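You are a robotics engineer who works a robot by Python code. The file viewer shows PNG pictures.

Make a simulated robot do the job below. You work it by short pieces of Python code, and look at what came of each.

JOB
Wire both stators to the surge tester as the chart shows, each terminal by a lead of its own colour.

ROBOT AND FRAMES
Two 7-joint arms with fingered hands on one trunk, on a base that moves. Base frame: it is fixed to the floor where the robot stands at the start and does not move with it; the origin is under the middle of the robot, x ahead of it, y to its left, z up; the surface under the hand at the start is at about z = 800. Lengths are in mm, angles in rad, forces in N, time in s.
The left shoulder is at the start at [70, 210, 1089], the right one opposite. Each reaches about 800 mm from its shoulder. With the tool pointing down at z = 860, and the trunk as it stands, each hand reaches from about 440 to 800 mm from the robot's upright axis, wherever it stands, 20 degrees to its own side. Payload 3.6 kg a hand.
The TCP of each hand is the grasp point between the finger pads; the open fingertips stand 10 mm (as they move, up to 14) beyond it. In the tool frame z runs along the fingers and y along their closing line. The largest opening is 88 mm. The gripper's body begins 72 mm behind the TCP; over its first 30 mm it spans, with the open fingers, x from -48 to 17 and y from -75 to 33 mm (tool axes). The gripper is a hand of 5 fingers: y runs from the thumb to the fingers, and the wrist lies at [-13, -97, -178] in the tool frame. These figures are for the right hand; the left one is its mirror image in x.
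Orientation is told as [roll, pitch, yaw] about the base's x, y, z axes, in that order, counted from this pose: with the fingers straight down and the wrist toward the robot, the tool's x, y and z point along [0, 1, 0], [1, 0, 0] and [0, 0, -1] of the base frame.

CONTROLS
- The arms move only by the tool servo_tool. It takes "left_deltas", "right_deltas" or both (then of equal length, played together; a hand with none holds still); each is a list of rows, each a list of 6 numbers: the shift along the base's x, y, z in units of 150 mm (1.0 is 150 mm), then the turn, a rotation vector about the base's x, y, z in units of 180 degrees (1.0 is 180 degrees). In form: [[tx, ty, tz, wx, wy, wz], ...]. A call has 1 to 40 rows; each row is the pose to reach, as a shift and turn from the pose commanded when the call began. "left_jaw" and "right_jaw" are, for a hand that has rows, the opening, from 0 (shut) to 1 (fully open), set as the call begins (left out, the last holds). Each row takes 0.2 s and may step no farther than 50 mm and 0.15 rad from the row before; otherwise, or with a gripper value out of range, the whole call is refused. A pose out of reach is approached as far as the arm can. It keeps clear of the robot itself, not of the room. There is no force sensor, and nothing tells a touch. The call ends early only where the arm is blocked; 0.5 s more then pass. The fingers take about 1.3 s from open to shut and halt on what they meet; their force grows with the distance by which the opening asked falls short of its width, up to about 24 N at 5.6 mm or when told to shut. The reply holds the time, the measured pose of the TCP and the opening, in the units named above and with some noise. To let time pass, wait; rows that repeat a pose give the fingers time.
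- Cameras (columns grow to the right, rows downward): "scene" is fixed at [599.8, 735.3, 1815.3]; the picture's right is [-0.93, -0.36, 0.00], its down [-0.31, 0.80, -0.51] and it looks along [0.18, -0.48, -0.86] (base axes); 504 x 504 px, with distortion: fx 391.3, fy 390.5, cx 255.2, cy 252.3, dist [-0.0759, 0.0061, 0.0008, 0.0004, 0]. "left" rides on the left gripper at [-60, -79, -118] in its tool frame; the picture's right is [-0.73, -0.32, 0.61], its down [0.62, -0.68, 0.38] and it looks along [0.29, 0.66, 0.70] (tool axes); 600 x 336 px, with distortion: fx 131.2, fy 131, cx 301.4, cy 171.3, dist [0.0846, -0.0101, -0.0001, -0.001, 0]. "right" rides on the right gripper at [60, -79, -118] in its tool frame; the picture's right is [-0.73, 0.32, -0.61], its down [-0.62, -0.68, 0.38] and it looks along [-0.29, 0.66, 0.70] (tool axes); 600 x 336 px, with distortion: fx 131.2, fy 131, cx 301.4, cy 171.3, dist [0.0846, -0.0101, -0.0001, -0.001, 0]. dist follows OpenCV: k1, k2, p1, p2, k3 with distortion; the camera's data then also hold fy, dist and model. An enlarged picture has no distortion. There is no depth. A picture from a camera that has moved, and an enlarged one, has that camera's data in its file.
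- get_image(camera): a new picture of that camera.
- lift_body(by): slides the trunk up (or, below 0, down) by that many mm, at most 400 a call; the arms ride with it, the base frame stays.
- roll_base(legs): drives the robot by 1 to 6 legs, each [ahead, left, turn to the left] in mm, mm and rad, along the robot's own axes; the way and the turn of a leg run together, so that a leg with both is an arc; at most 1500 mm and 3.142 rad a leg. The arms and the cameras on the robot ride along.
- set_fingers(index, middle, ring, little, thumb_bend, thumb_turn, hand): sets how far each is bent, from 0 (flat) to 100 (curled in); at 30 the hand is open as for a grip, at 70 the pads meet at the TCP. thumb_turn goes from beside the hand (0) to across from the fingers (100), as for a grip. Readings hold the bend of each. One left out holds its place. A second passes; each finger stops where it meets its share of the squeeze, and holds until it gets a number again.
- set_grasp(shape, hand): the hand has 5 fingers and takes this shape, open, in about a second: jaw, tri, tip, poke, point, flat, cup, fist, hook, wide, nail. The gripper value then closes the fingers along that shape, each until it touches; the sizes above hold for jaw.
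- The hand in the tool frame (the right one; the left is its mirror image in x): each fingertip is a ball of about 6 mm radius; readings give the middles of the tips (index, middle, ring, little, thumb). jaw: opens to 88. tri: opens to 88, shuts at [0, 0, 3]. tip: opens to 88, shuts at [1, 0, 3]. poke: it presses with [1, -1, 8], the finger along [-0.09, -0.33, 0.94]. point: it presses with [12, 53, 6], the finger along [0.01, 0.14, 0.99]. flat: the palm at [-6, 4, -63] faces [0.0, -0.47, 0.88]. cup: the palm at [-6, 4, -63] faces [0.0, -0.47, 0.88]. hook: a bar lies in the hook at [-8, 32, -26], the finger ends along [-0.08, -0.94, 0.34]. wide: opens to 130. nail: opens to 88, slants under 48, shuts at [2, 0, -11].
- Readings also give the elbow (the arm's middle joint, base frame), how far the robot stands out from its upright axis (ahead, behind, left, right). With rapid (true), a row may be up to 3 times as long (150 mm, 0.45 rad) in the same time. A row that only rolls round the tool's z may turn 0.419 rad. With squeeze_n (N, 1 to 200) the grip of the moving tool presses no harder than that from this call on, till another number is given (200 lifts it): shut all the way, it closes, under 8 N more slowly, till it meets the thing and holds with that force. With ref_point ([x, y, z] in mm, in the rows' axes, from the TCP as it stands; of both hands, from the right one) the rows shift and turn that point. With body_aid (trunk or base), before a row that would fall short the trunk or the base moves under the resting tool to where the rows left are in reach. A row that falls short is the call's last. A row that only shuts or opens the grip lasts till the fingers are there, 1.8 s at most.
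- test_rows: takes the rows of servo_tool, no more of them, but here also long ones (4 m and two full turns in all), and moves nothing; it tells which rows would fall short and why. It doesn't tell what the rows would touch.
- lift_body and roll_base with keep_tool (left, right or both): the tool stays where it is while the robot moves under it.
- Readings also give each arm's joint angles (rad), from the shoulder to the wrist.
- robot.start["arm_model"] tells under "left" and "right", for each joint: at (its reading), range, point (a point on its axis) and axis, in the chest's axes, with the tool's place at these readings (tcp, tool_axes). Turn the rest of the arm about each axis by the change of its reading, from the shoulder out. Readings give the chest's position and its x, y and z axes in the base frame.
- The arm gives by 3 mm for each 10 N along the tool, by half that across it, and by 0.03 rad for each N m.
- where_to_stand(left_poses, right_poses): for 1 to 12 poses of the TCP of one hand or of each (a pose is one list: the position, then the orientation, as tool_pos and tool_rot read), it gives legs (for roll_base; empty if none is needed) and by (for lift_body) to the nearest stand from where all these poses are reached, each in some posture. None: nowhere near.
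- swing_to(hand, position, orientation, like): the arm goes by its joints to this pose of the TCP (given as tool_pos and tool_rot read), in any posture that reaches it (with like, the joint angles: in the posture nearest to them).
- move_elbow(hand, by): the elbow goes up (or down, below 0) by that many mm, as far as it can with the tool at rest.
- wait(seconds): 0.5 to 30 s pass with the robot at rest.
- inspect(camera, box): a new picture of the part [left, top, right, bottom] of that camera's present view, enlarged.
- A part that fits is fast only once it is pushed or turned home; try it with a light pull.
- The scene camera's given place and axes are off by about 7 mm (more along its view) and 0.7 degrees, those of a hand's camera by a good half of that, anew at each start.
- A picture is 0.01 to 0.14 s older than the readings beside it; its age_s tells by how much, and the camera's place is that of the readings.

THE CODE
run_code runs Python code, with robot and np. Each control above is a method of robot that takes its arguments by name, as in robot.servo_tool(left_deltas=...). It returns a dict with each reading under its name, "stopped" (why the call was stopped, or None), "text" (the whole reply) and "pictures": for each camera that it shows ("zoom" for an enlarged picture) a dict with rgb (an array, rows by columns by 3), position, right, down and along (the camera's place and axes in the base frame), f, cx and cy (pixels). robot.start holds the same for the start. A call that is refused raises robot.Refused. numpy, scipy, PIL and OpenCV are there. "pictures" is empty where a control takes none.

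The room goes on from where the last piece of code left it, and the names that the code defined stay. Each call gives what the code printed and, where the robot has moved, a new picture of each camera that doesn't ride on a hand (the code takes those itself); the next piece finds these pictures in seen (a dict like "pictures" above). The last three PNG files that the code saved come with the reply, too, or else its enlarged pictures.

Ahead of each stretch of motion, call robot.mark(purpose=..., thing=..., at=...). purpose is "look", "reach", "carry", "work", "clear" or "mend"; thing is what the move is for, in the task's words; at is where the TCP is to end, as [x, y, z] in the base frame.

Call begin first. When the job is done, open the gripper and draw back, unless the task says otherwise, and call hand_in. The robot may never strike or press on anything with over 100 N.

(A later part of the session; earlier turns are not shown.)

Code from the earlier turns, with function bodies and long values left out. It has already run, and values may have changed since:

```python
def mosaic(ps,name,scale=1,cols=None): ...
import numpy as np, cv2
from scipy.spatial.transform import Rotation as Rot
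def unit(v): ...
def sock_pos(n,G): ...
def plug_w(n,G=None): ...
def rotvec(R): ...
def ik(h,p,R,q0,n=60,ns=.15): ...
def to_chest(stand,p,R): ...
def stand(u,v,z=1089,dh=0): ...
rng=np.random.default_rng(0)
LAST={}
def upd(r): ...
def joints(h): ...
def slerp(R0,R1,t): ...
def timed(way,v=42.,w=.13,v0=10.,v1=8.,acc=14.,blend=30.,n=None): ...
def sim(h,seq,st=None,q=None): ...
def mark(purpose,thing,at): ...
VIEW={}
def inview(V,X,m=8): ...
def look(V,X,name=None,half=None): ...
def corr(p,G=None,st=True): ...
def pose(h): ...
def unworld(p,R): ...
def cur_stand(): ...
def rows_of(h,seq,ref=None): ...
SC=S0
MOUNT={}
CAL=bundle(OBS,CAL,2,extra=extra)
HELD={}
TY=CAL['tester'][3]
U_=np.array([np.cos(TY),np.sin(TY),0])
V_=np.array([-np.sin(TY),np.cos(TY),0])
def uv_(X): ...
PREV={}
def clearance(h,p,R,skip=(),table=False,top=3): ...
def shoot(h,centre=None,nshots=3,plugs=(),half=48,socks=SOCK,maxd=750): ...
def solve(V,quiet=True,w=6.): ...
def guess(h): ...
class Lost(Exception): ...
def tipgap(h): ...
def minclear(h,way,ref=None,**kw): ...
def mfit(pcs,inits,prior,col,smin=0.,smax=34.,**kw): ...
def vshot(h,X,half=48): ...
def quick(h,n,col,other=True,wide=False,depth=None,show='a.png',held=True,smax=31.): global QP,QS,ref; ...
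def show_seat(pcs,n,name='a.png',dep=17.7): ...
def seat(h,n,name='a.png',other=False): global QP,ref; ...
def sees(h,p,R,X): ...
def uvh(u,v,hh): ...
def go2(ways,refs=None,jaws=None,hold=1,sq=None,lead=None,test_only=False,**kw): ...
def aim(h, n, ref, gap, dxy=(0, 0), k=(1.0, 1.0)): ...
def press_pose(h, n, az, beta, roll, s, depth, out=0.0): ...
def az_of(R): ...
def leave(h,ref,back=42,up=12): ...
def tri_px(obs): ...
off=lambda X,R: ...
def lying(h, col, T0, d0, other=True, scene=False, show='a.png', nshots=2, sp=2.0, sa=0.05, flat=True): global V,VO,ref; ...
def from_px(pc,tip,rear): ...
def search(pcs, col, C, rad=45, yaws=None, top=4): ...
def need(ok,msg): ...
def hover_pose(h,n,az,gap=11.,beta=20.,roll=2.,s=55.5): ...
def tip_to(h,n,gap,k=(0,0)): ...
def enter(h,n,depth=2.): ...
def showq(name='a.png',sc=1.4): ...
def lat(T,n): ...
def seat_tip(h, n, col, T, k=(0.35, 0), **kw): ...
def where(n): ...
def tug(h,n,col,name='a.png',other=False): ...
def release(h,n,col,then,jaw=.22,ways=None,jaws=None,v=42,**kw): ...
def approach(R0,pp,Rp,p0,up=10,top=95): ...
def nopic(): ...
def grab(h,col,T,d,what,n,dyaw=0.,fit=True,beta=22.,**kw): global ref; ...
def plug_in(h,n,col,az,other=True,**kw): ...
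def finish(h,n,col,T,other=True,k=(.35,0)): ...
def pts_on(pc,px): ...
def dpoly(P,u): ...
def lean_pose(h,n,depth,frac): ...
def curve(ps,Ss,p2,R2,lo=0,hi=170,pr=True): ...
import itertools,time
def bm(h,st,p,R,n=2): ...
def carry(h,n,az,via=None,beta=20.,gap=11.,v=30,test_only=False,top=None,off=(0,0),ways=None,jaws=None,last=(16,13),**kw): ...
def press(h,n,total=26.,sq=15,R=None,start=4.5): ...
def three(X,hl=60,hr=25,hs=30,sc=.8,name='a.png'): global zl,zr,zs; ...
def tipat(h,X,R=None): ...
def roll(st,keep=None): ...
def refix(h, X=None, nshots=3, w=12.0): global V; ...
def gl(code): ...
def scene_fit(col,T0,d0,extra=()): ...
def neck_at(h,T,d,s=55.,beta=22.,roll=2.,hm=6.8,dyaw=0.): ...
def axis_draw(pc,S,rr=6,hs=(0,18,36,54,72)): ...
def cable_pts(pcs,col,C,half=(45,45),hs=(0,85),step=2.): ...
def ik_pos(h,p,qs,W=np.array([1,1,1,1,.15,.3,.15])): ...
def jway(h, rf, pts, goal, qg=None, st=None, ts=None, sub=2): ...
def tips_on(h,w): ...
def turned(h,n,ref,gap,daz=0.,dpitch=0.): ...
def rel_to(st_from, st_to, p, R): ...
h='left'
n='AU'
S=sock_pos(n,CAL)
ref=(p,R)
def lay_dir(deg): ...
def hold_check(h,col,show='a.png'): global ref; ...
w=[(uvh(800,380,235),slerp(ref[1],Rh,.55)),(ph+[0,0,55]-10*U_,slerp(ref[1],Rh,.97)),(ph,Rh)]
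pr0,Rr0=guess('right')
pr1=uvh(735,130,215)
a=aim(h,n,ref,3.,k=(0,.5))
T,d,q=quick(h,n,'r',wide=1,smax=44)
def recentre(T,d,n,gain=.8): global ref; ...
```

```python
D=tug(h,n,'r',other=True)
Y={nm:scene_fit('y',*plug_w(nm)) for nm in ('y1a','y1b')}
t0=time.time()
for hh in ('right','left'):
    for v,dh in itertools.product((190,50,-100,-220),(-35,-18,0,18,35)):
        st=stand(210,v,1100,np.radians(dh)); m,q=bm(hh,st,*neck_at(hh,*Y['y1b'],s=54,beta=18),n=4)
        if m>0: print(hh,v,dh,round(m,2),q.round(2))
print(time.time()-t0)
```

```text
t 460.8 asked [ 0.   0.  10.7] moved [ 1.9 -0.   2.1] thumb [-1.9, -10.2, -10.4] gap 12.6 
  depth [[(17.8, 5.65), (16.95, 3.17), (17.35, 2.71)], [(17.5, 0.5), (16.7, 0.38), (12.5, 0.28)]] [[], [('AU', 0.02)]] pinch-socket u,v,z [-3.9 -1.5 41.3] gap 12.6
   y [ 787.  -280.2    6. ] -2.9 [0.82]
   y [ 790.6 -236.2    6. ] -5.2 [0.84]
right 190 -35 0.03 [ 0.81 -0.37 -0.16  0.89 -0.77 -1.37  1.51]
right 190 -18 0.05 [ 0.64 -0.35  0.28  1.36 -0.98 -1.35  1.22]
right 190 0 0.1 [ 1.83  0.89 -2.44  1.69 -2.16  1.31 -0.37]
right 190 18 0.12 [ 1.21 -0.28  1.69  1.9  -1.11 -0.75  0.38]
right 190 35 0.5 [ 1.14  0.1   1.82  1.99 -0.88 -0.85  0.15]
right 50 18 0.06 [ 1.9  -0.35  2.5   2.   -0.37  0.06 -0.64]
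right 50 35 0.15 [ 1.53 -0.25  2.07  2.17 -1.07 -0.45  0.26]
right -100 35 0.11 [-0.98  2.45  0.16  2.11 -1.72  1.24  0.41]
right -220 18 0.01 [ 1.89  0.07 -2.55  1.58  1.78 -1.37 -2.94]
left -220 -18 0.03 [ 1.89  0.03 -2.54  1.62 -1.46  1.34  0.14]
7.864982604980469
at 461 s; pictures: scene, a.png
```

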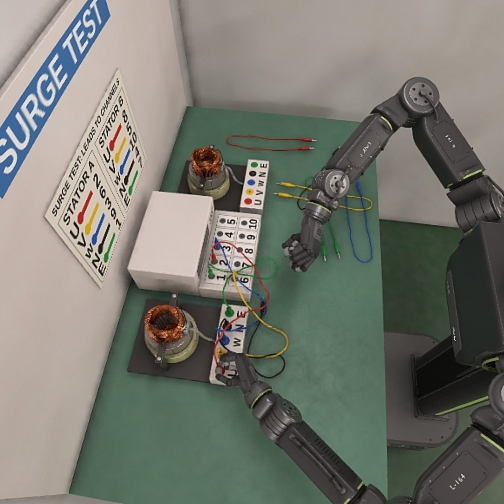

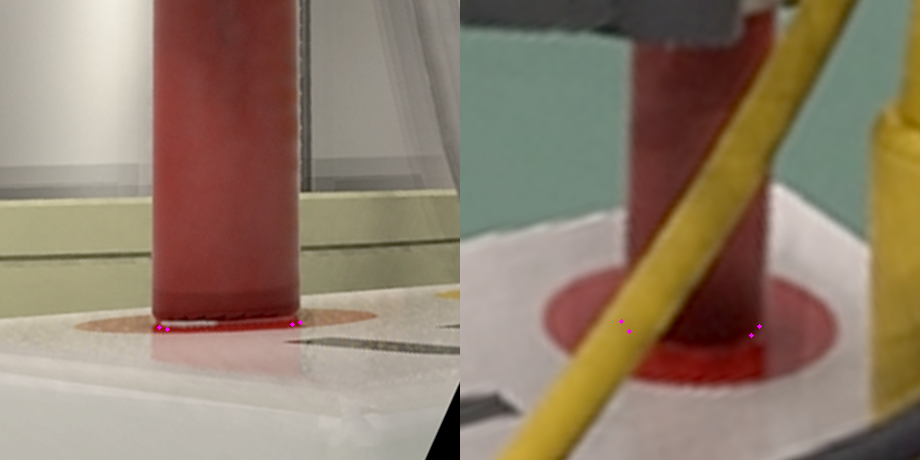

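```python
seeds=[np.array([1.83,.89,-2.3,1.69,-2.16,1.2,-.37]),np.array([1.,.5,-1.2,1.5,-1.9,1.2,-.3]),np.array([.8,.1,0,1.4,-1.,-1.2,1.2])]
def bestq(h,st,p,R,seeds):
    c=[ik(h,*to_chest(st,p,R),s_,80) for s_ in seeds]; c=[(m,q) for q,e,m,_ in c if e<1]
    return max(c,key=lambda t:t[0]) if c else (-1,np.zeros(7))
for v,dh,z_ in itertools.product((190,290),(-15,0,15),(1090,1220,1320)):
    st=stand(220,v,z_,np.radians(dh)); o_=[]
    for nm in ('y1b','y1a'):
        m,q=bestq('right',st,*neck_at('right',*Y[nm],s=54,beta=26),seeds); o_.append('%.2f %s'%(m,q.round(1)))
    m5=bm('right',st,*press_pose('right','5',-3,20,2,55.5,18,1.))[0]; mv=bm('right',st,*press_pose('right','BV',-3,20,2,55.5,18,1.))[0]
    print(v,dh,z_,*o_,'5: %.2f BV: %.2f'%(m5,mv))
nopic()
```

```text
190 -15 1090 0.17 [ 1.8  0.5 -2.4  1.6 -2.2  1.2 -0.3] 0.20 [ 1.7  0.7 -2.2  1.6 -2.3  1.2 -0.4] 5: 0.78 BV: 0.74
190 -15 1220 0.26 [ 0.4 -0.1  0.   1.3 -0.7 -1.2  1.6] 0.33 [ 1.3  0.6 -2.1  1.2 -2.5  1.1 -0.4] 5: -1.00 BV: -1.00
190 -15 1320 0.39 [ 0.5 -0.  -0.1  0.7 -0.8 -0.9  2. ] 0.45 [ 0.5  0.   0.   0.7 -0.8 -0.8  1.9] 5: -1.00 BV: -1.00
190 0 1090 0.12 [ 0.5 -0.3  0.6  1.8 -0.8 -1.3  1. ] 0.17 [ 0.5 -0.2  0.7  1.8 -0.7 -1.2  0.9] 5: 1.11 BV: 0.84
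190 0 1220 0.28 [ 0.2 -0.1  0.4  1.5 -0.7 -1.1  1.5] 0.33 [ 0.3  0.   0.5  1.5 -0.6 -1.1  1.4] 5: 0.85 BV: 0.67
190 0 1320 0.46 [ 0.2  0.1  0.3  1.1 -0.8 -0.9  1.9] 0.54 [ 0.3  0.1  0.3  1.1 -0.7 -0.8  1.8] 5: -1.00 BV: -1.00
190 15 1090 0.14 [ 0.6 -0.3  1.1  2.  -0.8 -1.2  0.8] 0.24 [ 0.7 -0.2  1.2  1.9 -0.7 -1.1  0.6] 5: 1.02 BV: 0.77
190 15 1220 0.30 [ 0.1 -0.   0.8  1.7 -0.6 -1.1  1.4] 0.34 [ 0.1  0.1  0.8  1.6 -0.5 -1.1  1.3] 5: 1.06 BV: 0.74
190 15 1320 0.49 [ 0.1  0.1  0.6  1.3 -0.7 -0.9  1.8] 0.57 [ 0.   0.2  0.6  1.2 -0.5 -0.8  1.7] 5: 0.63 BV: 0.16
290 -15 1090 0.25 [ 1.6  0.8 -2.1  1.4 -2.3  1.2 -0.6] 0.34 [ 1.5  0.9 -2.   1.3 -2.4  1.1 -0.7] 5: 0.21 BV: -1.00
290 -15 1220 0.41 [ 0.5  0.1  0.2  1.1 -0.6 -1.   1.5] 0.51 [ 0.6  0.1  0.2  0.9 -0.5 -0.9  1.4] 5: -1.00 BV: -1.00
290 -15 1320 -1.00 [0. 0. 0. 0. 0. 0. 0.] -1.00 [0. 0. 0. 0. 0. 0. 0.] 5: -1.00 BV: -1.00
290 0 1090 0.25 [ 0.6 -0.1  0.9  1.7 -0.7 -1.2  0.8] 0.29 [ 1.4  1.3 -1.9  1.6 -2.5  1.1 -0.7] 5: 0.80 BV: 0.44
290 0 1220 0.39 [ 0.3  0.1  0.6  1.3 -0.6 -1.   1.4] 0.46 [ 0.3  0.2  0.6  1.2 -0.4 -1.   1.3] 5: 0.35 BV: -1.00
290 0 1320 0.62 [ 0.4  0.2  0.4  0.9 -0.7 -0.8  1.7] 0.67 [ 0.4  0.3  0.4  0.7 -0.6 -0.6  1.7] 5: -1.00 BV: -1.00
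290 15 1090 0.31 [ 0.7 -0.   1.3  1.8 -0.7 -1.1  0.6] 0.38 [ 0.7  1.7 -1.3  1.7 -2.5  1.  -0.6] 5: 0.87 BV: 0.50
290 15 1220 0.39 [ 0.2  0.2  0.9  1.5 -0.4 -1.   1.3] 0.44 [ 0.1  0.3  0.9  1.4 -0.3 -1.   1.2] 5: 0.72 BV: -1.00
290 15 1320 0.65 [ 0.1  0.3  0.7  1.1 -0.5 -0.8  1.6] 0.76 [ 0.1  0.4  0.7  0.9 -0.4 -0.7  1.5] 5: -1.00 BV: -1.00
at 461 s; pictures: a.png
```

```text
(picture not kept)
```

```python
for z_ in (1087,1150,1210):
  for v in (192,250):
    st=stand(222,v,z_,0)
    print(z_,v,[ '%.2f'%ik('right',*to_chest(st,*neck_at('right',*Y[nm],s=54,beta=26,dyaw=dy_)),seeds[0],80)[2] for nm in ('y1b','y1a') for dy_ in (0,10)])
rr=guess('right')
for dy_ in (0,10):
    pp,Rp=neck_at('right',*Y['y1b'],s=54,beta=26,dyaw=dy_); qg,e_,m_,_=ik('right',*to_chest(cur_stand(),pp,Rp),seeds[0],80); print(qg.round(2),e_,m_)
    wr=jway('right',rr,[uvh(730,-120,150),pp+[0,0,50]],(pp,Rp),qg=qg,ts=[.6,.95])
    go2({'right':wr},test_only=True)
nopic()
```

```text
1087 192 ['0.05', '0.08', '0.08', '0.18']
1087 250 ['0.09', '0.18', '0.19', '0.30']
1150 192 ['0.10', '0.16', '0.17', '0.19']
1150 250 ['0.17', '0.22', '0.29', '0.20']
1210 192 ['0.17', '0.17', '0.25', '0.11']
1210 250 ['0.27', '0.15', '0.23', '0.12']
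[ 1.8   1.03 -2.36  1.82 -2.36  1.37 -0.27] 0.05359270744106741 0.046496946054893185
28 rows every row is in reach {'right': {'err': 0.0, 'margin': 0.01, 'end': 0.02, 'elbow_min': 1097, 'q': [1.74, 1.06, -2.28, 1.82, -2.39, 1.4, -0.3]}}
[ 1.64  1.17 -2.14  1.87 -2.52  1.33 -0.47] 0.00020299430566092063 0.08861230734051095
29 rows every row is in reach {'right': {'err': 0.0, 'margin': 0.07, 'end': 0.07, 'elbow_min': 1075, 'q': [1.58, 1.19, -2.06, 1.87, -2.54, 1.34, -0.5]}}
at 461 s; pictures: scene, a.png
```

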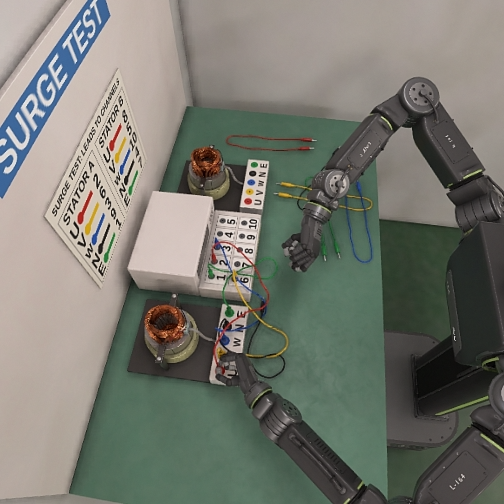

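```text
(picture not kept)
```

```python
release('left','AU','r',[],jaw=.22,v=20)
upd(robot.lift_body(by=90)); print(LAST['chest position'],LAST['stopped'])
h='right'; V=shoot(h,None,3); ref=solve(V); print(V['saw'],PREV[h].round(3))
Ty,dy=Y['y1b']; pp,Rp=neck_at(h,Ty,dy,s=54,beta=25,dyaw=5); qg,e_,m_,_=ik(h,*to_chest(cur_stand(),pp,Rp),seeds[0],80); print(qg.round(2),e_,m_)
wr=jway(h,ref,[uvh(730,-110,190),pp+[0,0,55]],(pp+[0,0,11],Rp),qg=qg,ts=[.62,.96])
Ro=hover_pose('left','6',-25,10,33)[1]; po=uvh(845,60,240); print(sees('left',po,Ro,sock_pos('5',CAL)),sees('left',po,Ro,sock_pos('BV',CAL)),uv_(po+Ro@MOUNT['left'][0]))
wl=[(uvh(820,300,235),slerp(guess('left')[1],Ro,.4)),(po,Ro)]
print(minclear(h,wr,ref)); go2({h:wr,'left':wl},{h:ref},test_only=True); nopic()
```

```text
t 461.6 asked [ 0.   0.  -1.5] moved [-0.5 -1.2  2.6] thumb [-2.3, -16.0, -10.7] gap 30.9 
5 rows left t 463.2 off [-1.4 -3.7  0.6] q [ 1.4   1.03 -1.78  1.84  2.05  0.18 -1.96] gap 33.1 
[165.1, 238.4, 1176.1] None
['2', '6', '7', 'AE', 'AN', 'AU', 'AV', 'AW'] [ 0.873  1.064 -2.072  0.001 -0.003  0.001]
[ 1.43  1.01 -2.16  1.65 -2.55  1.25 -0.27] 0.00017877000335030365 0.16242657869537647
d362 hd-57 el32 d452 hd-75 el27 [759.6 187.4 251.8]
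((73.9, 'itip', 'blkB', 52), 53)
28 rows every row is in reach {'right': {'err': 0.0, 'margin': 0.14, 'end': 0.14, 'elbow_min': 1138, 'q': [1.44, 1.03, -2.14, 1.68, -2.55, 1.27, -0.29]}, 'left': {'err': 0.0, 'margin': 0.49, 'end': 0.63, 'elbow_min': 1135, 'q': [1.51, 0.23, -1.6, 1.29, 1.83, -0.39, -1.5]}}
at 465 s; pictures: scene, a.png
```

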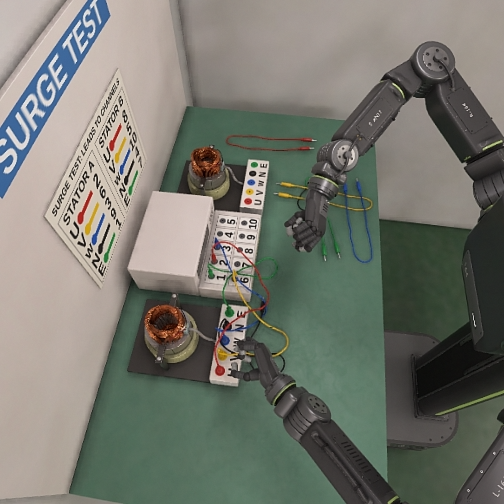

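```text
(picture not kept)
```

```python
po=uvh(850,85,235); wl=[(uvh(820,300,235),slerp(guess('left')[1],Ro,.4)),(po,Ro)]
mark('reach','plug of the yellow lead for stator B',pp)
r=go2({h:wr,'left':wl},{h:ref},jaws={h:.22},v=36,v0=9,v1=4); need(r is not None,'reach')
T,d=lying(h,'y',Ty,dy,other=True); pp,Rp=neck_at(h,T,d,s=54,beta=25,dyaw=5); print((ref[0]-pp).round(1),np.degrees(rotvec(Rp@ref[1].T)).round(1))
```

```text
28 rows right t 471.6 off [-2.   0.4  0.1] q [ 1.6   0.98 -2.35  1.72 -2.49  1.23 -0.21] gap 31.7 
28 rows left t 471.6 off [ 0.6 -2.1  0.3] q [ 1.69  0.26 -1.87  1.33  2.38 -0.23 -1.85] gap 33.1 
  plug [ 790.  -236.6    5.4] yaw -6.6 slope -1.9 moved [-0.5 -0.6 -0.7] q [0.88 0.75] fix ['BN', 'BU', 'BW'] [0.2 0.3 0.5]
[ 0.2 -3.8  8.7] [-0.2 -0.2 -1.2]
at 472 s; pictures: scene, a.png
```

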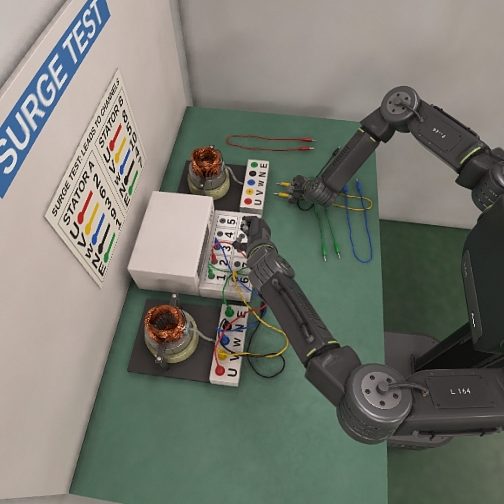

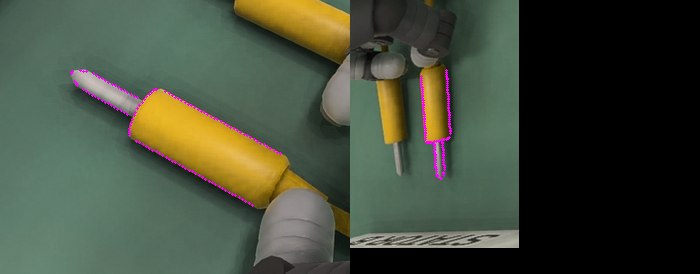

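```python
n='5'; S=sock_pos(n,CAL)
grab(h,'y',T,d,'yellow plug',n,fit=False,beta=25.,dyaw=5)
src='''
def goal_q(h,goal,st=None,q0=None):
    st=st or cur_stand(); q0=joints(h) if q0 is None else q0; c=[]
    for a5,a6 in ((q0[4],q0[5]),(0,-.3),(0,.3),(-1.2,.4),(-1.2,-.4),(1.2,.4),(1.2,-.4),(-2.2,.4),(2.2,-.4)):
        for a7 in (.3-a5,):
            q,e,m,_=ik(h,*to_chest(st,*goal),np.r_[q0[:4],a5,a6,a7],80)
            if e<1: c.append((np.abs(q-q0)[4:].sum()*.12+np.abs(q-q0)[:4].sum()*.2-min(m,.55),q))
    c.sort(key=lambda t:t[0]); return [q for _,q in c]
def jplan(h,pts,goal,ts=None,ways=None,tries=4,**kw):
    # joint-blended way that the robot accepts
    seen_=[]
    for qg in goal_q(h,goal):
        if any(abs(qg-x).max()<.3 for x in seen_): continue
        seen_.append(qg); w=jway(h,ref,pts,goal,qg=qg,ts=ts); seq=timed([ref]+w,v=30,w=.12,v0=7,acc=9,v1=3)
        if len(seq)>39: continue
        t=robot.test_rows(**{h+'_deltas':rows_of(h,seq,ref)})['text']
        if t.startswith('every'):
            s=sim(h,seq); print('  plan',len(seq),'rows, goal',qg.round(2),'margin',s['margin'],s['end'],'clear',minclear(h,w,ref)[0]); return w
        if len(seen_)>=tries: break
    raise Lost('no way')
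'''
open('lib20.py','a').write(src); exec(src)
for az in (-10,-4,3): print(az,clearance(h,*press_pose(h,n,az,20,2,55.5,18,1.)))
ph,Rh=hover_pose(h,n,-4,12,19)
w=jplan(h,[uvh(748,-222,65),uvh(810,-150,135),ph-22*U_-4*V_+[0,0,20]],(ph,Rh),ts=[.12,.62,.96]); print(tips_on(h,w))
```

```text
3 rows right t 472.4 off [0.  2.5 2.1] q [ 1.57  0.95 -2.34  1.68 -2.48  1.24 -0.18] gap 32.0 
  t 474.0 asked [0. 0. 0.] moved [-0.3  0.5 -2.2] thumb [2.0, -11.4, -11.3] gap 18.8 
  t 475.2 asked [ 0  0 23] moved [ 0.9  0.1 24.3] thumb [2.2, -9.8, -12.2] gap 14.7 
  lifted {'beta': 23.8, 'skew': -2.0, 's': 52.7, 'out': -0.9, 'y': -2.2, 'gap': 14.7} [0.87]
-10 [(20.7, 'idip', 'tback'), (21.1, 'itip', 'tback'), (21.8, 'cam', 'panel')]
-4 [(18.7, 'cam', 'blkB'), (22.0, 'itip', 'tback'), (22.9, 'idip', 'tback')]
3 [(13.5, 'cam', 'blkB'), (21.8, 'ttip', 'tback'), (23.2, 'itip', 'tback')]
Traceback (most recent call last):
  File "code282", line 28, in <module>
    w=jplan(h,[uvh(748,-222,65),uvh(810,-150,135),ph-22*U_-4*V_+[0,0,20]],(ph,Rh),ts=[.12,.62,.96]); print(tips_on(h,w))
Lost: no way
at 475 s; pictures: scene, a.png
```

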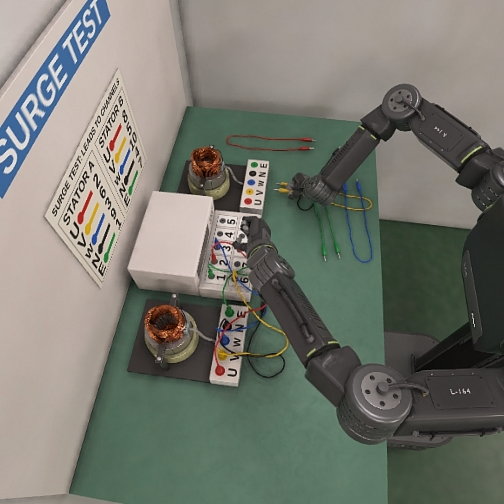

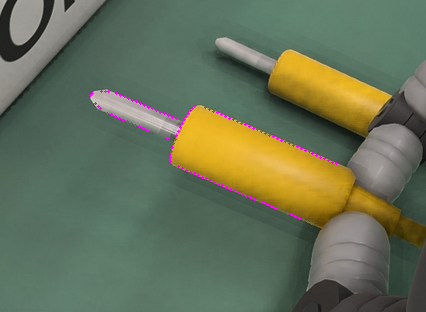

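```python
pts=[uvh(748,-222,65),uvh(810,-150,135),ph-22*U_-4*V_+[0,0,20]]
seen_=[]
for qg in goal_q(h,(ph,Rh)):
    if any(abs(qg-x).max()<.3 for x in seen_): continue
    seen_.append(qg); w=jway(h,ref,pts,(ph,Rh),qg=qg,ts=[.12,.62,.96]); seq=timed([ref]+w,v=30,w=.14,v0=7,acc=9,v1=3)
    t=robot.test_rows(**{h+'_deltas':rows_of(h,seq[:40],ref)})['text']; print(qg.round(2),len(seq),t[:200].split('\n')[0],sim(h,seq))
nopic()
```

```text
[ 1.37  0.81 -1.89  1.14  0.77  0.34 -0.56] 27 right hand would fall short: row 25, 26, 27 (row 25: the arm would meet the other arm; short by 6.0 mm and 3.107 rad; another posture of the arm reaches the last pose; with body_aid the robot looks fo {'err': np.float64(0.0), 'margin': np.float64(0.15), 'end': np.float64(1.1), 'elbow_min': 1074, 'q': array([ 1.08663966,  0.81707202, -1.36291828,  1.13939665, -0.16946424,  0.27766415,  0.09238615])}
[ 1.16  0.82 -1.49  1.14  0.08  0.28 -0.09] 27 right hand would fall short: row 25, 26, 27 (row 25: the arm would meet the other arm; short by 6.0 mm and 3.142 rad; another posture of the arm reaches the last pose; with body_aid the robot looks fo {'err': np.float64(0.0), 'margin': np.float64(0.16), 'end': np.float64(1.1), 'elbow_min': 1067, 'q': array([ 1.04578901,  0.81002651, -1.28646968,  1.13938962, -0.31732952,  0.28499977,  0.19858735])}
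[ 1.47  0.78 -2.08  1.14 -2.13 -0.4   2.44] 28 right hand would fall short: row 26, 27, 28 (row 26: the arm would meet the other arm; short by 8.0 mm and 3.124 rad; another posture of the arm reaches the last pose; with body_aid the robot looks fo {'err': np.float64(0.0), 'margin': np.float64(0.16), 'end': np.float64(1.06), 'elbow_min': 1039, 'q': array([ 0.89099332,  0.75876257, -0.98106321,  1.13938212, -0.83257103,  0.35501629,  0.53855654])}
[ 1.02  0.8  -1.24  1.14 -0.41  0.29  0.26] 27 right hand would fall short: row 25, 26, 27 (row 25: the arm would meet the other arm; short by 6.0 mm and 3.142 rad; another posture of the arm reaches the last pose; with body_aid the robot looks fo {'err': np.float64(0.0), 'margin': np.float64(0.16), 'end': np.float64(1.1), 'elbow_min': 1061, 'q': array([ 1.01140926,  0.80222266, -1.2211764 ,  1.13938462, -0.43895936,  0.29472207,  0.28410138])}
[ 0.92  0.77 -1.04  1.14 -0.74  0.34  0.48] 27 right hand would fall short: row 25 (row 25: the arm would meet the other arm; short by 6.0 mm and 3.159 rad; another posture of the arm reaches the last pose; with body_aid the robot looks for a plac {'err': np.float64(0.0), 'margin': np.float64(0.16), 'end': np.float64(1.1), 'elbow_min': 1057, 'q': array([ 0.98695437,  0.79554757, -1.17404694,  1.13938195, -0.52324908,  0.30362866,  0.34194314])}
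[ 0.73  0.64 -0.6   1.14  1.85 -0.51 -2.4 ] 30 right hand would fall short: row 28 (row 28: the arm would meet the other arm; short by 5.0 mm and 3.159 rad; another posture of the arm reaches the last pose; with body_aid the robot looks for a plac {'err': np.float64(0.0), 'margin': np.float64(0.17), 'end': np.float64(0.85), 'elbow_min': 1090, 'q': array([ 1.28026308,  0.82103077, -1.71884488,  1.13941844,  0.50462584,  0.30147568, -0.39099237])}
at 475 s; pictures: scene, a.png
```

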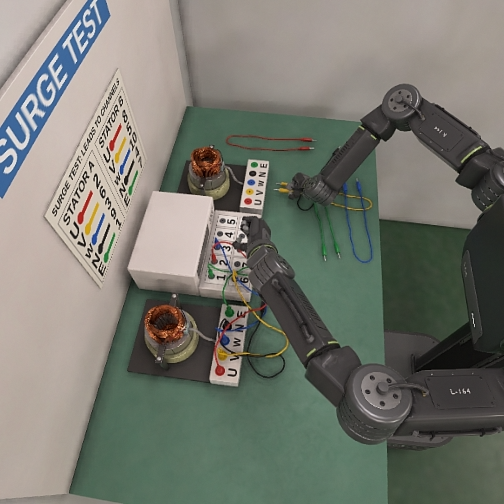

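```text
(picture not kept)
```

```python
src='''
def rows_of(h,seq,ref=None):
    p0,R0=unworld(*(ref or pose(h))); out=[]; qp=np.array([0,0,0,1.])
    for p,R in seq:
        p,R=unworld(p,R); q=Rot.from_matrix(R@R0.T).as_quat(); q=q if q@qp>=0 else -q; qp=q; s=np.linalg.norm(q[:3])
        rv=q[:3]*(2*np.arctan2(s,q[3])/s if s>1e-9 else 2.); out.append([float(x) for x in np.r_[(p-p0)/150,rv/np.pi]])
    return out
'''
open('lib20.py','a').write(src); exec(src)
w=jplan(h,pts,(ph,Rh),ts=[.12,.62,.96]); print(tips_on(h,w))
print([np.array([(-R@HELD[h][1])@U_,(-R@HELD[h][1])@V_,(-R@HELD[h][1])[2]]).round(1).tolist() for p,R in w]); nopic()
```

```text
plan 31 rows, goal [ 1.37  0.81 -1.89  1.14  0.77  0.34 -0.56] margin 0.15 1.1 clear (22.1, 'itip', 'tback', 54)
[[794.0, -231.0, 56.0], [797.0, -236.0, 78.0], [814.0, -224.0, 94.0], [827.0, -186.0, 101.0], [869.0, -135.0, 95.0], [912.0, -78.0, 96.0], [921.0, -74.0, 86.0], [931.0, -70.0, 76.0]]
[[-1.0, 0.1, -0.0], [-1.0, 0.2, -0.0], [-0.8, 0.6, 0.3], [-0.5, 0.5, 0.7], [-0.3, 0.3, 0.9], [-0.1, 0.0, 1.0], [-0.1, 0.0, 1.0], [-0.1, 0.0, 1.0]]
at 475 s; pictures: scene, a.png
```

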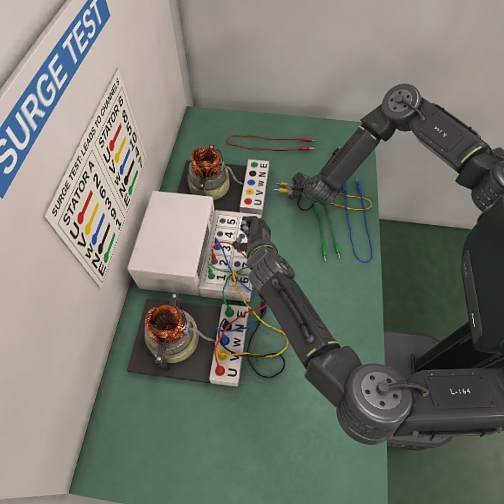

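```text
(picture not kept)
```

```python
r=go2({h:w},{h:ref},v=30,w=.12,v0=7,acc=9,v1=3); need(r is not None,'reach'); print(tipgap(h))
try:
    hold_check(h,'y',None); T,d,q=quick(h,n,'y',wide=1,smax=44)
except Lost as e: print(e)
three(S+[0,0,30],32,70,60)
```

```text
32 rows right t 482.0 off [-1.3 -1.9  1.8] q [ 1.14  0.84 -1.45  1.17 -0.    0.27 -0.02] gap 15.1 
15.100000000000001
  hold {'beta': 18.9, 'skew': -8.2, 's': 53.9, 'out': -0.7, 'y': -2.1, 'gap': 15.1} [0.79]
  t 482.0 beta 16.6 skew -9.6 s 54.0 out -0.2 y -1.8 gap 15.1 | tip-socket u,v,z [ -2.74 -11.23  14.45] top leans [2.9 7.5] q [0.77 0.72] sd [0.22 0.2  0.06] [[('5', 0.03)], [('5', 0.01), ('4', 0.03)]] 1.3+0.6s
at 482 s; pictures: scene, a.png
```

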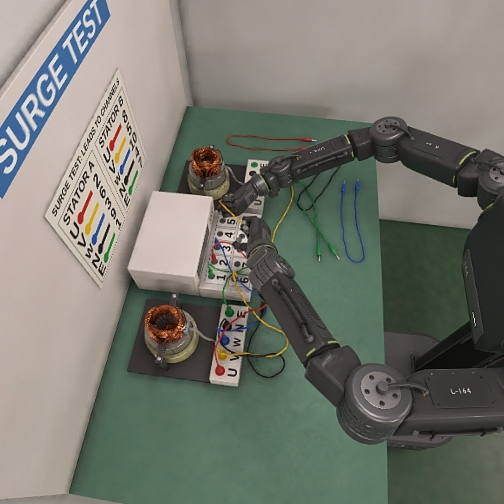

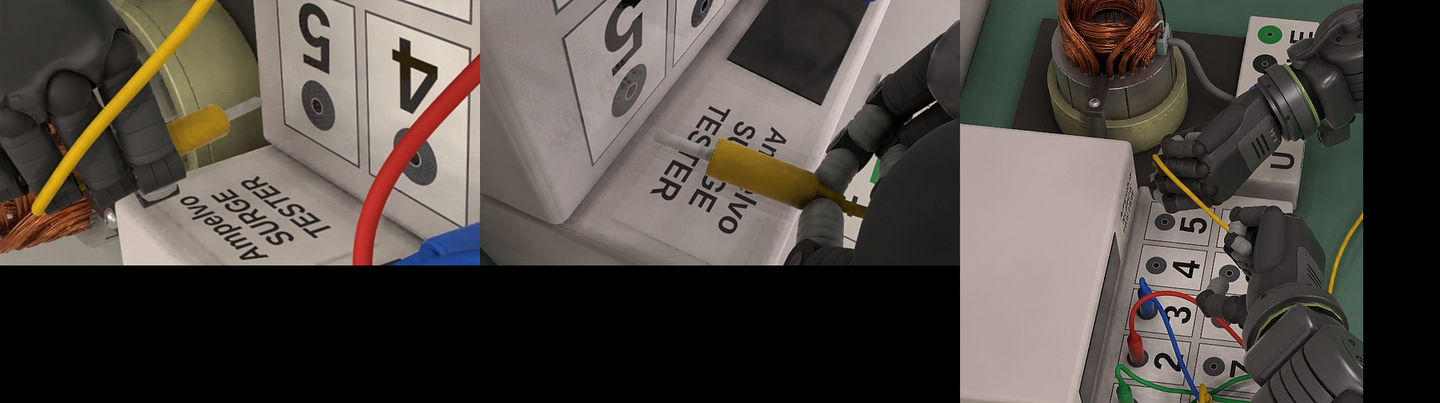

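```python
src='''
def recentre(T,d,n,gain=.8):
    global ref
    S=sock_pos(n,CAL); e=T+(S[2]-1-T[2])/d[2]*d-S; e[2]=0; ref=(ref[0]-gain*e,ref[1]); return np.linalg.norm(e)
def finish(h,n,col,T,other=True,k=(.35,0),R=None):
    T,d,q=seat_tip(h,n,col,T,k,other=other); S=sock_pos(n,CAL); dep=S[2]-T[2]; e=np.linalg.norm((T+(S[2]-1-T[2])/d[2]*d-S)[:2])
    need(q[0]>.4 and ((e<1.1 and dep>1.) or (e<2 and dep>2.6)),'tip not in'); recentre(T,d,n)
    press(h,n,26,sq=13,start=max(4.5,dep+1.5),R=R); D=seat(h,n,other=other); mosaic(show_seat(QP,n,None),'a.png',.7); return D
'''
open('lib20.py','a').write(src); exec(src)
D=finish(h,n,'y',T,k=(0,.5))
```

```text
4 rows right t 484.0 off [-2.4  1.2  1. ] q [ 1.06  0.8  -1.36  1.12  0.03  0.31 -0.07] gap 15.1 
  t 484.0 beta 17.0 skew -9.6 s 54.0 out -0.1 y -1.6 gap 15.1 | tip-socket u,v,z [-0.04  0.98  1.68] top leans [2.4 3.7] q [0.77 0.64] sd [0.23 0.21 0.06] [[('5', 0.01)], [('5', 0.01), ('4', 0.03)]] 1.8+1.3s
3 rows right t 484.7 off [ 0.5 -0.7  1.9] q [ 1.05  0.79 -1.36  1.1   0.03  0.32 -0.08] gap 15.1 
  t 484.7 beta 16.7 skew -9.7 s 54.0 out 0.6 y -1.3 gap 15.1 | tip-socket u,v,z [ 0.84 -0.13 -0.43] top leans [2.6 3.7] q [0.77 0.64] sd [0.23 0.21 0.05] [[('5', 0.02)], [('5', 0.0), ('4', 0.02)]] 1.9+1.0s
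Traceback (most recent call last):
  File "code286", line 12, in <module>
    D=finish(h,n,'y',T,k=(0,.5))
Lost: tip not in
at 485 s; pictures: scene, a.png
```

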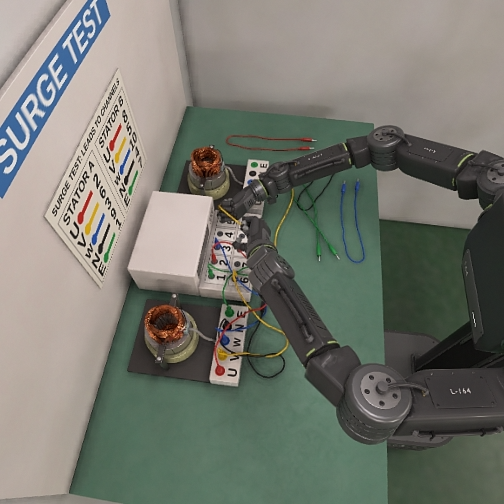

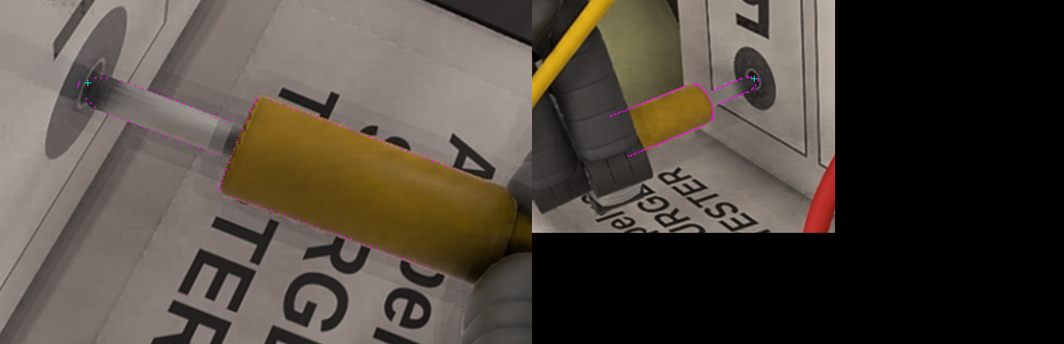

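```python
press(h,n,26,sq=13,start=4.5); D=seat(h,n,other=True); mosaic(show_seat(QP,n,None),'a.png',.7)
```

```text
8 rows right t 486.4 off [0.3 1.1 7.1] q [ 1.    0.76 -1.31  1.04  0.04  0.36 -0.12] gap 14.3 
  short 5.6 thumb [-0.7, -8.8, -12.3]
  depth [[(16.5, 3.5), (17.15, 2.15), (15.75, 0.99)], [(17.6, 1.36), (15.8, 0.26), (14.0, 0.21)]] [[], [('5', 0.02), ('4', 0.03)]] pinch-socket u,v,z [ 0.   2.1 34.7] gap 14.3
at 486 s; pictures: scene, a.png
```

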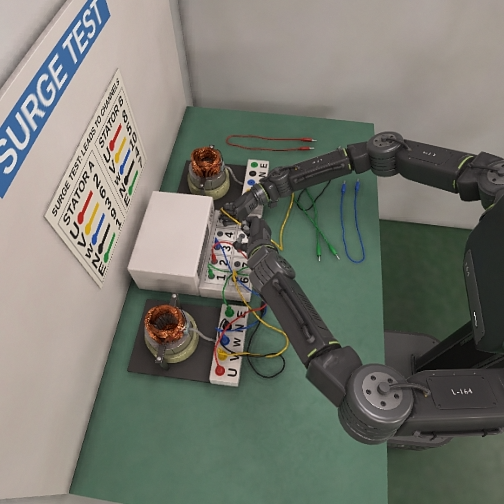

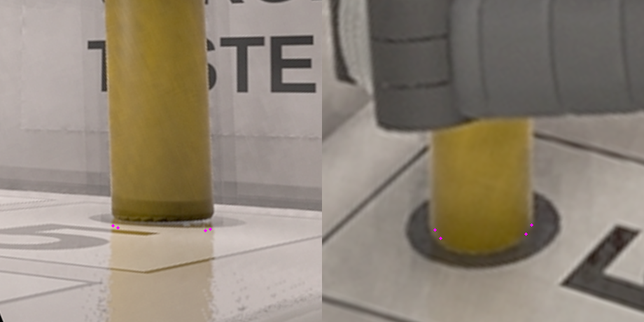

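```python
D=tug(h,n,'y',other=True)
a=look(SC,uvh(690,-250,0),None,80); zl=vshot('left',uvh(740,-220,0),50); zr=vshot('right',uvh(720,-200,0),130) if inview(corr(VIEW['right']),uvh(720,-200,0)) else zl
mosaic([cv2.resize(a['rgb'],None,fx=1.4,fy=1.4),zl['rgb']],'a.png')
```

```text
t 487.5 asked [0.  0.  8.6] moved [0.5 0.7 2.6] thumb [0.8, -9.3, -12.3] gap 14.3 
  depth [[(16.5, 3.85), (17.25, 2.22), (15.7, 0.91)], [(17.35, 1.43), (13.05, 0.23), (12.9, 0.23)]] [[], [('5', 0.03), ('4', 0.07)]] pinch-socket u,v,z [ 0.1  0.3 36.4] gap 14.3
at 487 s; pictures: scene, a.png
```

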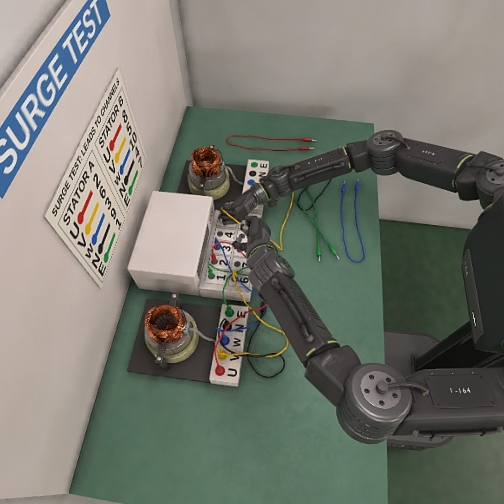

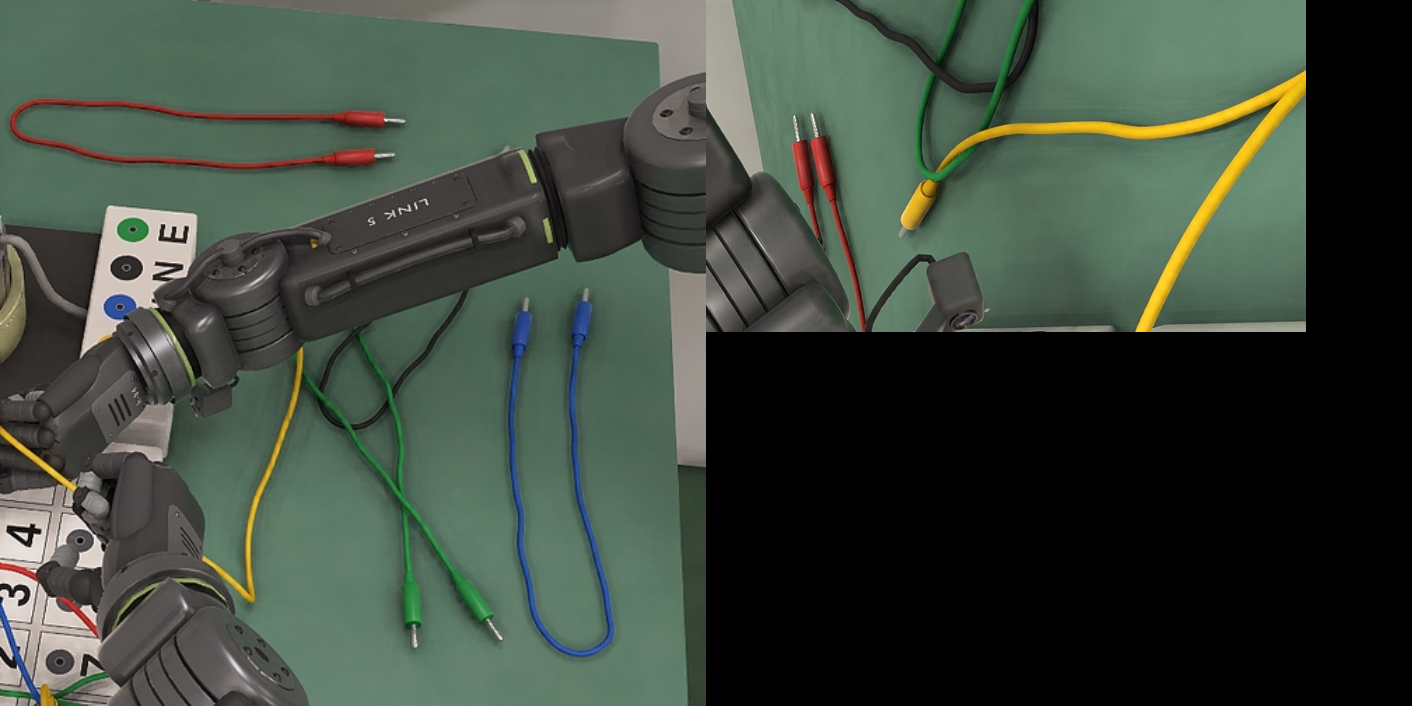

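```python
pl=corr(zl); T0,d0=from_px(pl,(902-706,237),(932-706,183)); print(uv_(T0),np.degrees(np.arctan2(d0[1],d0[0])-TY))
z1=vshot('left',T0-65*d0,14); z2=vshot('left',uvh(680,-250,0),26)
mosaic([z1['rgb'],z2['rgb']],'a.png',1.3)
```

```text
[ 761.7 -339.3    6. ] -65.08289749051782
at 487 s; pictures: a.png
```

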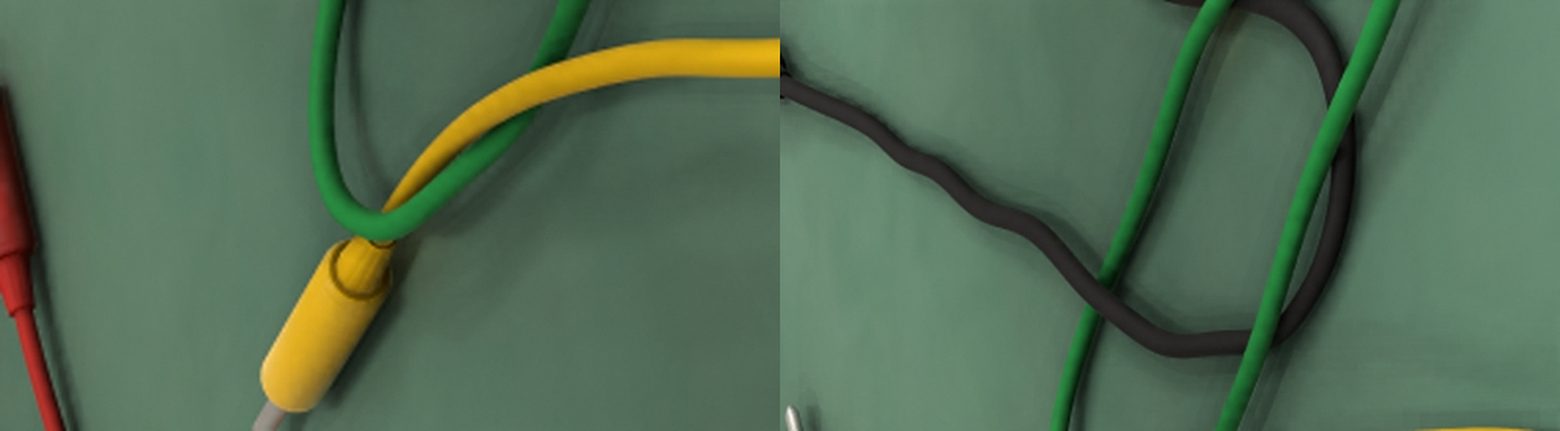

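```python
z1=vshot('left',T0-30*d0,16); pl=corr(z1); zt_=CAL['zt'][0]+6.05
pr=lambda T,d:np.r_[(T-T0)[:2]/12,(T[2]-34*d[2]-zt_)/.6,(d-d0)[:2]/.3,d[2]/.04]
Ty,dy,q,sd=mfit([pl],[(T0+rng.normal(0,2,3)*[1,1,0],unit(d0+rng.normal(0,.06,3)*[1,1,0])) for i in range(10)],pr,'y',0,48); print(uv_(Ty),np.degrees(np.arctan2(dy[1],dy[0])-TY),q)
LP={'y1a':(Ty,dy)}
for nm in ('b1a','b1b','r1a','r1b','k1a','k1b'): LP[nm]=plug_w(nm)
sdL=[np.array([1.5,.6,-1.9,1.5,1.3,-.6,.6]),np.array([1.5,1.1,-1.9,1.6,2.3,-.9,-1.]),np.array([1.5,.8,-1.8,1.6,.3,.3,2.2])]
sdI=[np.array([1.5,.5,-1.8,1.5,0,-.4,.4]),np.array([1.5,.5,-1.8,1.5,1.5,-.4,-1.4])]
G_={nm:neck_at('left',*LP[nm],s=54,beta=20) for nm in LP}; I_={n_+str(az):press_pose('left',n_,az,20,2,55.5,18,1.) for n_,az in (('BV',5),('BW',15),('BN',15),('4',15),('10',5),('BU',-3),('8',3))}
print(' '*14,*G_,*I_)
for v,dh in ((-60,-22),(-140,-22),(-140,-10),(-220,-10),(-220,0),(-60,-10)):
    st=stand(205,v,1130,np.radians(dh)); print(v,dh,np.round([bestq('left',st,*P,sdL)[0] for P in G_.values()],2),np.round([bestq('left',st,*P,sdI)[0] for P in I_.values()],2))
nopic()
```

```text
[ 761.  -339.3    7.1] -66.33035488852859 [0.7584803134168527]
               y1a b1a b1b r1a r1b k1a k1b BV5 BW15 BN15 415 105 BU-3 83
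-60 -22 [ 0.11  0.   -1.   -1.   -1.    0.32  0.3 ] [0.69 0.49 0.5  0.81 0.66 0.85 0.62]
-140 -22 [ 0.08 -1.    0.11 -1.   -1.    0.33  0.24] [0.76 0.51 0.5  0.83 0.61 0.74 0.66]
-140 -10 [ 0.12 -1.    0.09 -1.   -1.    0.34  0.31] [0.85 0.62 0.57 1.01 0.78 0.93 0.8 ]
-220 -10 [ 0.11 -1.    0.16 -1.   -1.    0.37  0.29] [0.85 0.67 0.64 1.04 0.78 0.87 0.89]
-220 0 [ 0.15 -1.    0.15 -1.   -1.    0.4   0.36] [0.89 0.72 0.62 1.06 0.94 0.98 1.04]
-60 -10 [ 0.12  0.01 -1.   -1.   -1.    0.05  0.12] [0.69 0.48 0.33 0.89 0.85 0.86 0.79]
at 487 s; pictures: a.png
```

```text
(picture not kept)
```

```python
t0=time.time()
for v,dh,z_ in ((-140,-22,1090),(-140,-22,1200),(-220,-5,1090),(-220,-5,1200),(-220,-25,1090),(-260,15,1200)):
    st=stand(210,v,z_,np.radians(dh)); print(v,dh,z_)
    for nm in ('y1a','b1a','b1b','r1a','k1a'):
        m,q=bm('left',st,*G_[nm],n=5); print('   ',nm,round(m,2),q.round(1),end='')
    print()
print(time.time()-t0); nopic()
```

```text
-140 -22 1090
    y1a 0.09 [ 1.7  0.3 -2.2  1.8  0.8 -1.3  2.7]    b1a 0.01 [-0.3 -0.3 -0.6  2.3 -0.7 -1.4  0.7]    b1b 0.03 [-0.5 -0.4 -0.8  2.3  2.1  1.4 -2.2]    r1a -1 [0. 0. 0. 0. 0. 0. 0.]    k1a 0.32 [ 1.4  0.1 -1.9  1.8  0.6 -1.1  2. ]
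-140 -22 1200
    y1a 0.18 [ 0.2 -0.2 -0.3  1.5 -0.6 -1.2  1.3]    b1a 0.25 [-0.3 -0.1 -0.6  2.1 -0.6 -1.2  1.1]    b1b 0.22 [-0.4 -0.2 -0.7  2.  -0.9 -1.2  1.3]    r1a -1 [0. 0. 0. 0. 0. 0. 0.]    k1a 0.42 [ 1.1  0.1 -1.8  1.5  0.3 -1.   1.9]
-220 -5 1090
    y1a 0.14 [ 1.6  0.2 -2.   1.7  0.7 -1.3  2.5]    b1a 0.0 [-0.3 -0.3 -0.6  2.4 -0.5 -1.4  0.5]    b1b 0.09 [-0.5 -0.3 -0.8  2.4 -0.8 -1.3  0.7]    r1a -1 [0. 0. 0. 0. 0. 0. 0.]    k1a 0.4 [ 1.4  0.1 -1.9  1.8  0.6 -1.   1.8]
-220 -5 1200
    y1a 0.23 [ 0.2 -0.2 -0.5  1.5 -0.5 -1.2  1.2]    b1a 0.29 [-0.3 -0.  -0.6  2.1 -0.4 -1.1  0.9]    b1b 0.31 [-0.5 -0.1 -0.7  2.1 -0.7 -1.1  1. ]    r1a -1 [0. 0. 0. 0. 0. 0. 0.]    k1a 0.46 [ 1.1  0.1 -1.8  1.6  0.3 -0.9  1.7]
-220 -25 1090
    y1a 0.02 [ 1.7  0.7 -2.2  2.1  0.6 -1.4  2.7]    b1a -1 [0. 0. 0. 0. 0. 0. 0.]    b1b -1 [0. 0. 0. 0. 0. 0. 0.]    r1a 0.41 [ 1.4  0.1 -1.7  0.8  2.3 -1.  -0.8]    k1a 0.28 [ 1.5  0.4 -2.   2.1  0.5 -1.1  2.1]
-260 15 1200
    y1a 0.32 [ 1.1 -0.1 -1.8  1.2  0.4 -1.1  2. ]    b1a 0.32 [-0.2 -0.1 -0.7  2.  -0.3 -1.1  0.6]    b1b 0.31 [-0.3 -0.  -0.9  2.1 -0.5 -1.1  0.8]    r1a -1 [0. 0. 0. 0. 0. 0. 0.]    k1a 0.23 [ 1.  -0.2 -1.8  1.4  0.5 -0.8  1.4]
6.818227767944336
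at 487 s; pictures: a.png
```

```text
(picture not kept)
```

```python
t0=time.time()
def scan(h,P,seed,grid,also=(),sd2=None,top=5):
    out=[]
    for u,v,dh,z_ in grid:
        st=stand(u,v,z_,np.radians(dh)); ms=[]
        for Pk in P:
            q,e,m,_=ik(h,*to_chest(st,*Pk),seed,45); ms.append(m if e<1 and q[2]<-1 else -1)
        out.append((min(ms),(u,v,dh,z_),np.round(ms,2),q))
    out.sort(key=lambda t:-t[0]); k=0
    for m,g,ms,q in out:
        st=stand(g[0],g[1],g[3],np.radians(g[2])); mi=[round(bestq(h,st,*A,sd2)[0],2) for A in also]
        if mi and min(mi)<.3: continue
        print('  ',g,ms,q.round(1),mi); k+=1
        if k>=top: break
grid=list(itertools.product((90,150,210),(-250,-160,-70),(-20,-5,10),(1100,1180,1260)))
print('y1a'); scan('left',[neck_at('left',*LP['y1a'],s=54,beta=20,dyaw=-5)],np.array([1.4,.2,-1.9,1.5,.6,-1.1,2.3]),grid,[I_['BV5']],sdI)
print('b1'); scan('left',[G_['b1a'],G_['b1b']],np.array([1.4,.2,-1.9,1.8,.6,-1.1,2.3]),grid,[I_['BW15'],I_['105']],sdI)
print('k1'); scan('left',[G_['k1a'],G_['k1b']],np.array([1.4,.2,-1.9,1.8,.6,-1.1,2.]),grid,[I_['BN15'],I_['415']],sdI)
print(time.time()-t0); nopic()
```

```text
y1a
   (90, -160, -20, 1260) [0.58] [ 1.   0.2 -1.7  0.8  0.4 -0.8  2.1] [np.float64(0.59)]
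   (90, -250, -20, 1260) [0.57] [ 1.   0.5 -1.7  1.2  0.3 -0.8  2.1] [np.float64(0.76)]
   (90, -250, -5, 1180) [0.53] [ 1.2  0.2 -1.7  1.1  0.5 -0.9  1.9] [np.float64(0.66)]
   (150, -250, -5, 1260) [0.51] [ 1.   0.2 -1.7  1.1  0.3 -0.9  2.1] [np.float64(0.73)]
   (90, -250, -20, 1180) [0.42] [ 1.2  0.6 -1.7  1.4  0.5 -1.   2.1] [np.float64(1.11)]
b1
   (90, -250, -20, 1260) [0.31 0.07] [ 0.7  0.7 -1.7  1.9 -0.1 -1.3  2.3] [np.float64(0.78), np.float64(0.8)]
   (90, -70, -20, 1100) [0.12 0.07] [ 1.7 -0.  -2.2  1.8  0.8 -1.3  2.8] [np.float64(0.61), np.float64(1.09)]
   (90, -160, -5, 1100) [0.18 0.07] [ 1.6  0.  -2.1  2.   0.7 -1.3  2.6] [np.float64(0.4), np.float64(0.94)]
   (210, -250, 10, 1260) [0.24 0.05] [ 0.6  0.3 -1.8  1.9 -0.3 -1.4  2. ] [np.float64(0.39), np.float64(0.82)]
   (150, -250, -5, 1260) [0.26 0.04] [ 0.7  0.5 -1.8  1.9 -0.2 -1.4  2.2] [np.float64(0.62), np.float64(0.92)]
k1
   (90, -250, -20, 1180) [0.69 0.61] [ 1.2  0.5 -1.8  1.8  0.4 -0.8  1.7] [np.float64(0.95), np.float64(0.64)]
   (150, -250, -20, 1260) [0.67 0.59] [ 0.9  0.5 -1.8  1.7  0.1 -0.8  1.9] [np.float64(0.85), np.float64(0.83)]
   (90, -160, -20, 1180) [0.58 0.6 ] [ 1.2  0.3 -1.8  1.5  0.5 -0.8  1.7] [np.float64(0.68), np.float64(0.76)]
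   (150, -250, -5, 1180) [0.56 0.55] [ 1.1  0.2 -1.8  1.7  0.4 -0.9  1.7] [np.float64(0.67), np.float64(0.81)]
   (210, -250, -5, 1260) [0.53 0.55] [ 0.9  0.2 -1.8  1.6  0.1 -0.9  1.7] [np.float64(0.68), np.float64(0.95)]
20.272225618362427
at 487 s; pictures: a.png
```

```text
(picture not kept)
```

```python
st3=stand(105,-175,cur_stand()[3]+30,np.radians(-20)); cs=cur_stand()
pp,Rp=neck_at('left',Ty,dy,s=54,beta=20,dyaw=-4); qp,e_,m_,_=ik('left',*to_chest(st3,pp,Rp),np.array([1.,.2,-1.7,.9,.4,-.8,2.1]),80); print(qp.round(2),m_)
pl_,Rl_=rel_to(st3,cs,pp+[0,0,250]-30*U_,Rp); qg,e_,m_,_=ik('left',*to_chest(cs,pl_,Rl_),qp,80); print(uv_(pl_),qg.round(2),m_,joints('left').round(2))
wl=jway('left',guess('left'),[(guess('left')[0]+pl_)/2+[0,0,10]],(pl_,Rl_),qg=qg,sub=3)
Rr=hover_pose('right','BV',42,10,33)[1]; pro=uvh(775,-480,205); print(sees('right',pro,Rr,sock_pos('BV',CAL)),sees('right',pro,Rr,sock_pos('4',CAL)),sees('right',pro,Rr,sock_pos('BN',CAL)),bm('right',st3,pro,Rr))
pr1,Rr1=rel_to(st3,cs,pro-170*U_+[0,0,75]-20*V_,Rr); print(uv_(pr1))
then=[(uvh(845,-115,135),ref[1]),(uvh(790,-90,215),slerp(ref[1],Rr1,.4)),(pr1,Rr1)]
go2({'right':leave('right',ref)+then,'left':wl},{'right':ref},test_only=True); nopic()
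```

```text
[ 1.    0.37 -1.5   1.2   0.31 -1.07  2.02] 0.3413680853592429
[828.  296.  215.9] [ 1.94  0.46 -2.09  1.72  1.05 -1.19  2.24] 0.2253045257945081 [ 1.68  0.26 -1.87  1.33  2.38 -0.23 -1.86]
d478 hd73 el21 d654 hd72 el14 d411 hd69 el25 (-1, array([0., 0., 0., 0., 0., 0., 0.]))
[801.   62.5 250. ]
27 rows every row is in reach {'right': {'err': 8.3, 'margin': 0.0, 'end': 0.0, 'elbow_min': 1056, 'q': [1.58, 0.69, -1.71, 1.06, -0.34, 1.41, 0.35]}, 'left': {'err': 0.0, 'margin': 0.26, 'end': 0.26, 'elbow_min': 1201, 'q': [1.97, 0.44, -2.13, 1.72, 1.08, -1.16, 2.26]}}
at 487 s; pictures: scene, a.png
```

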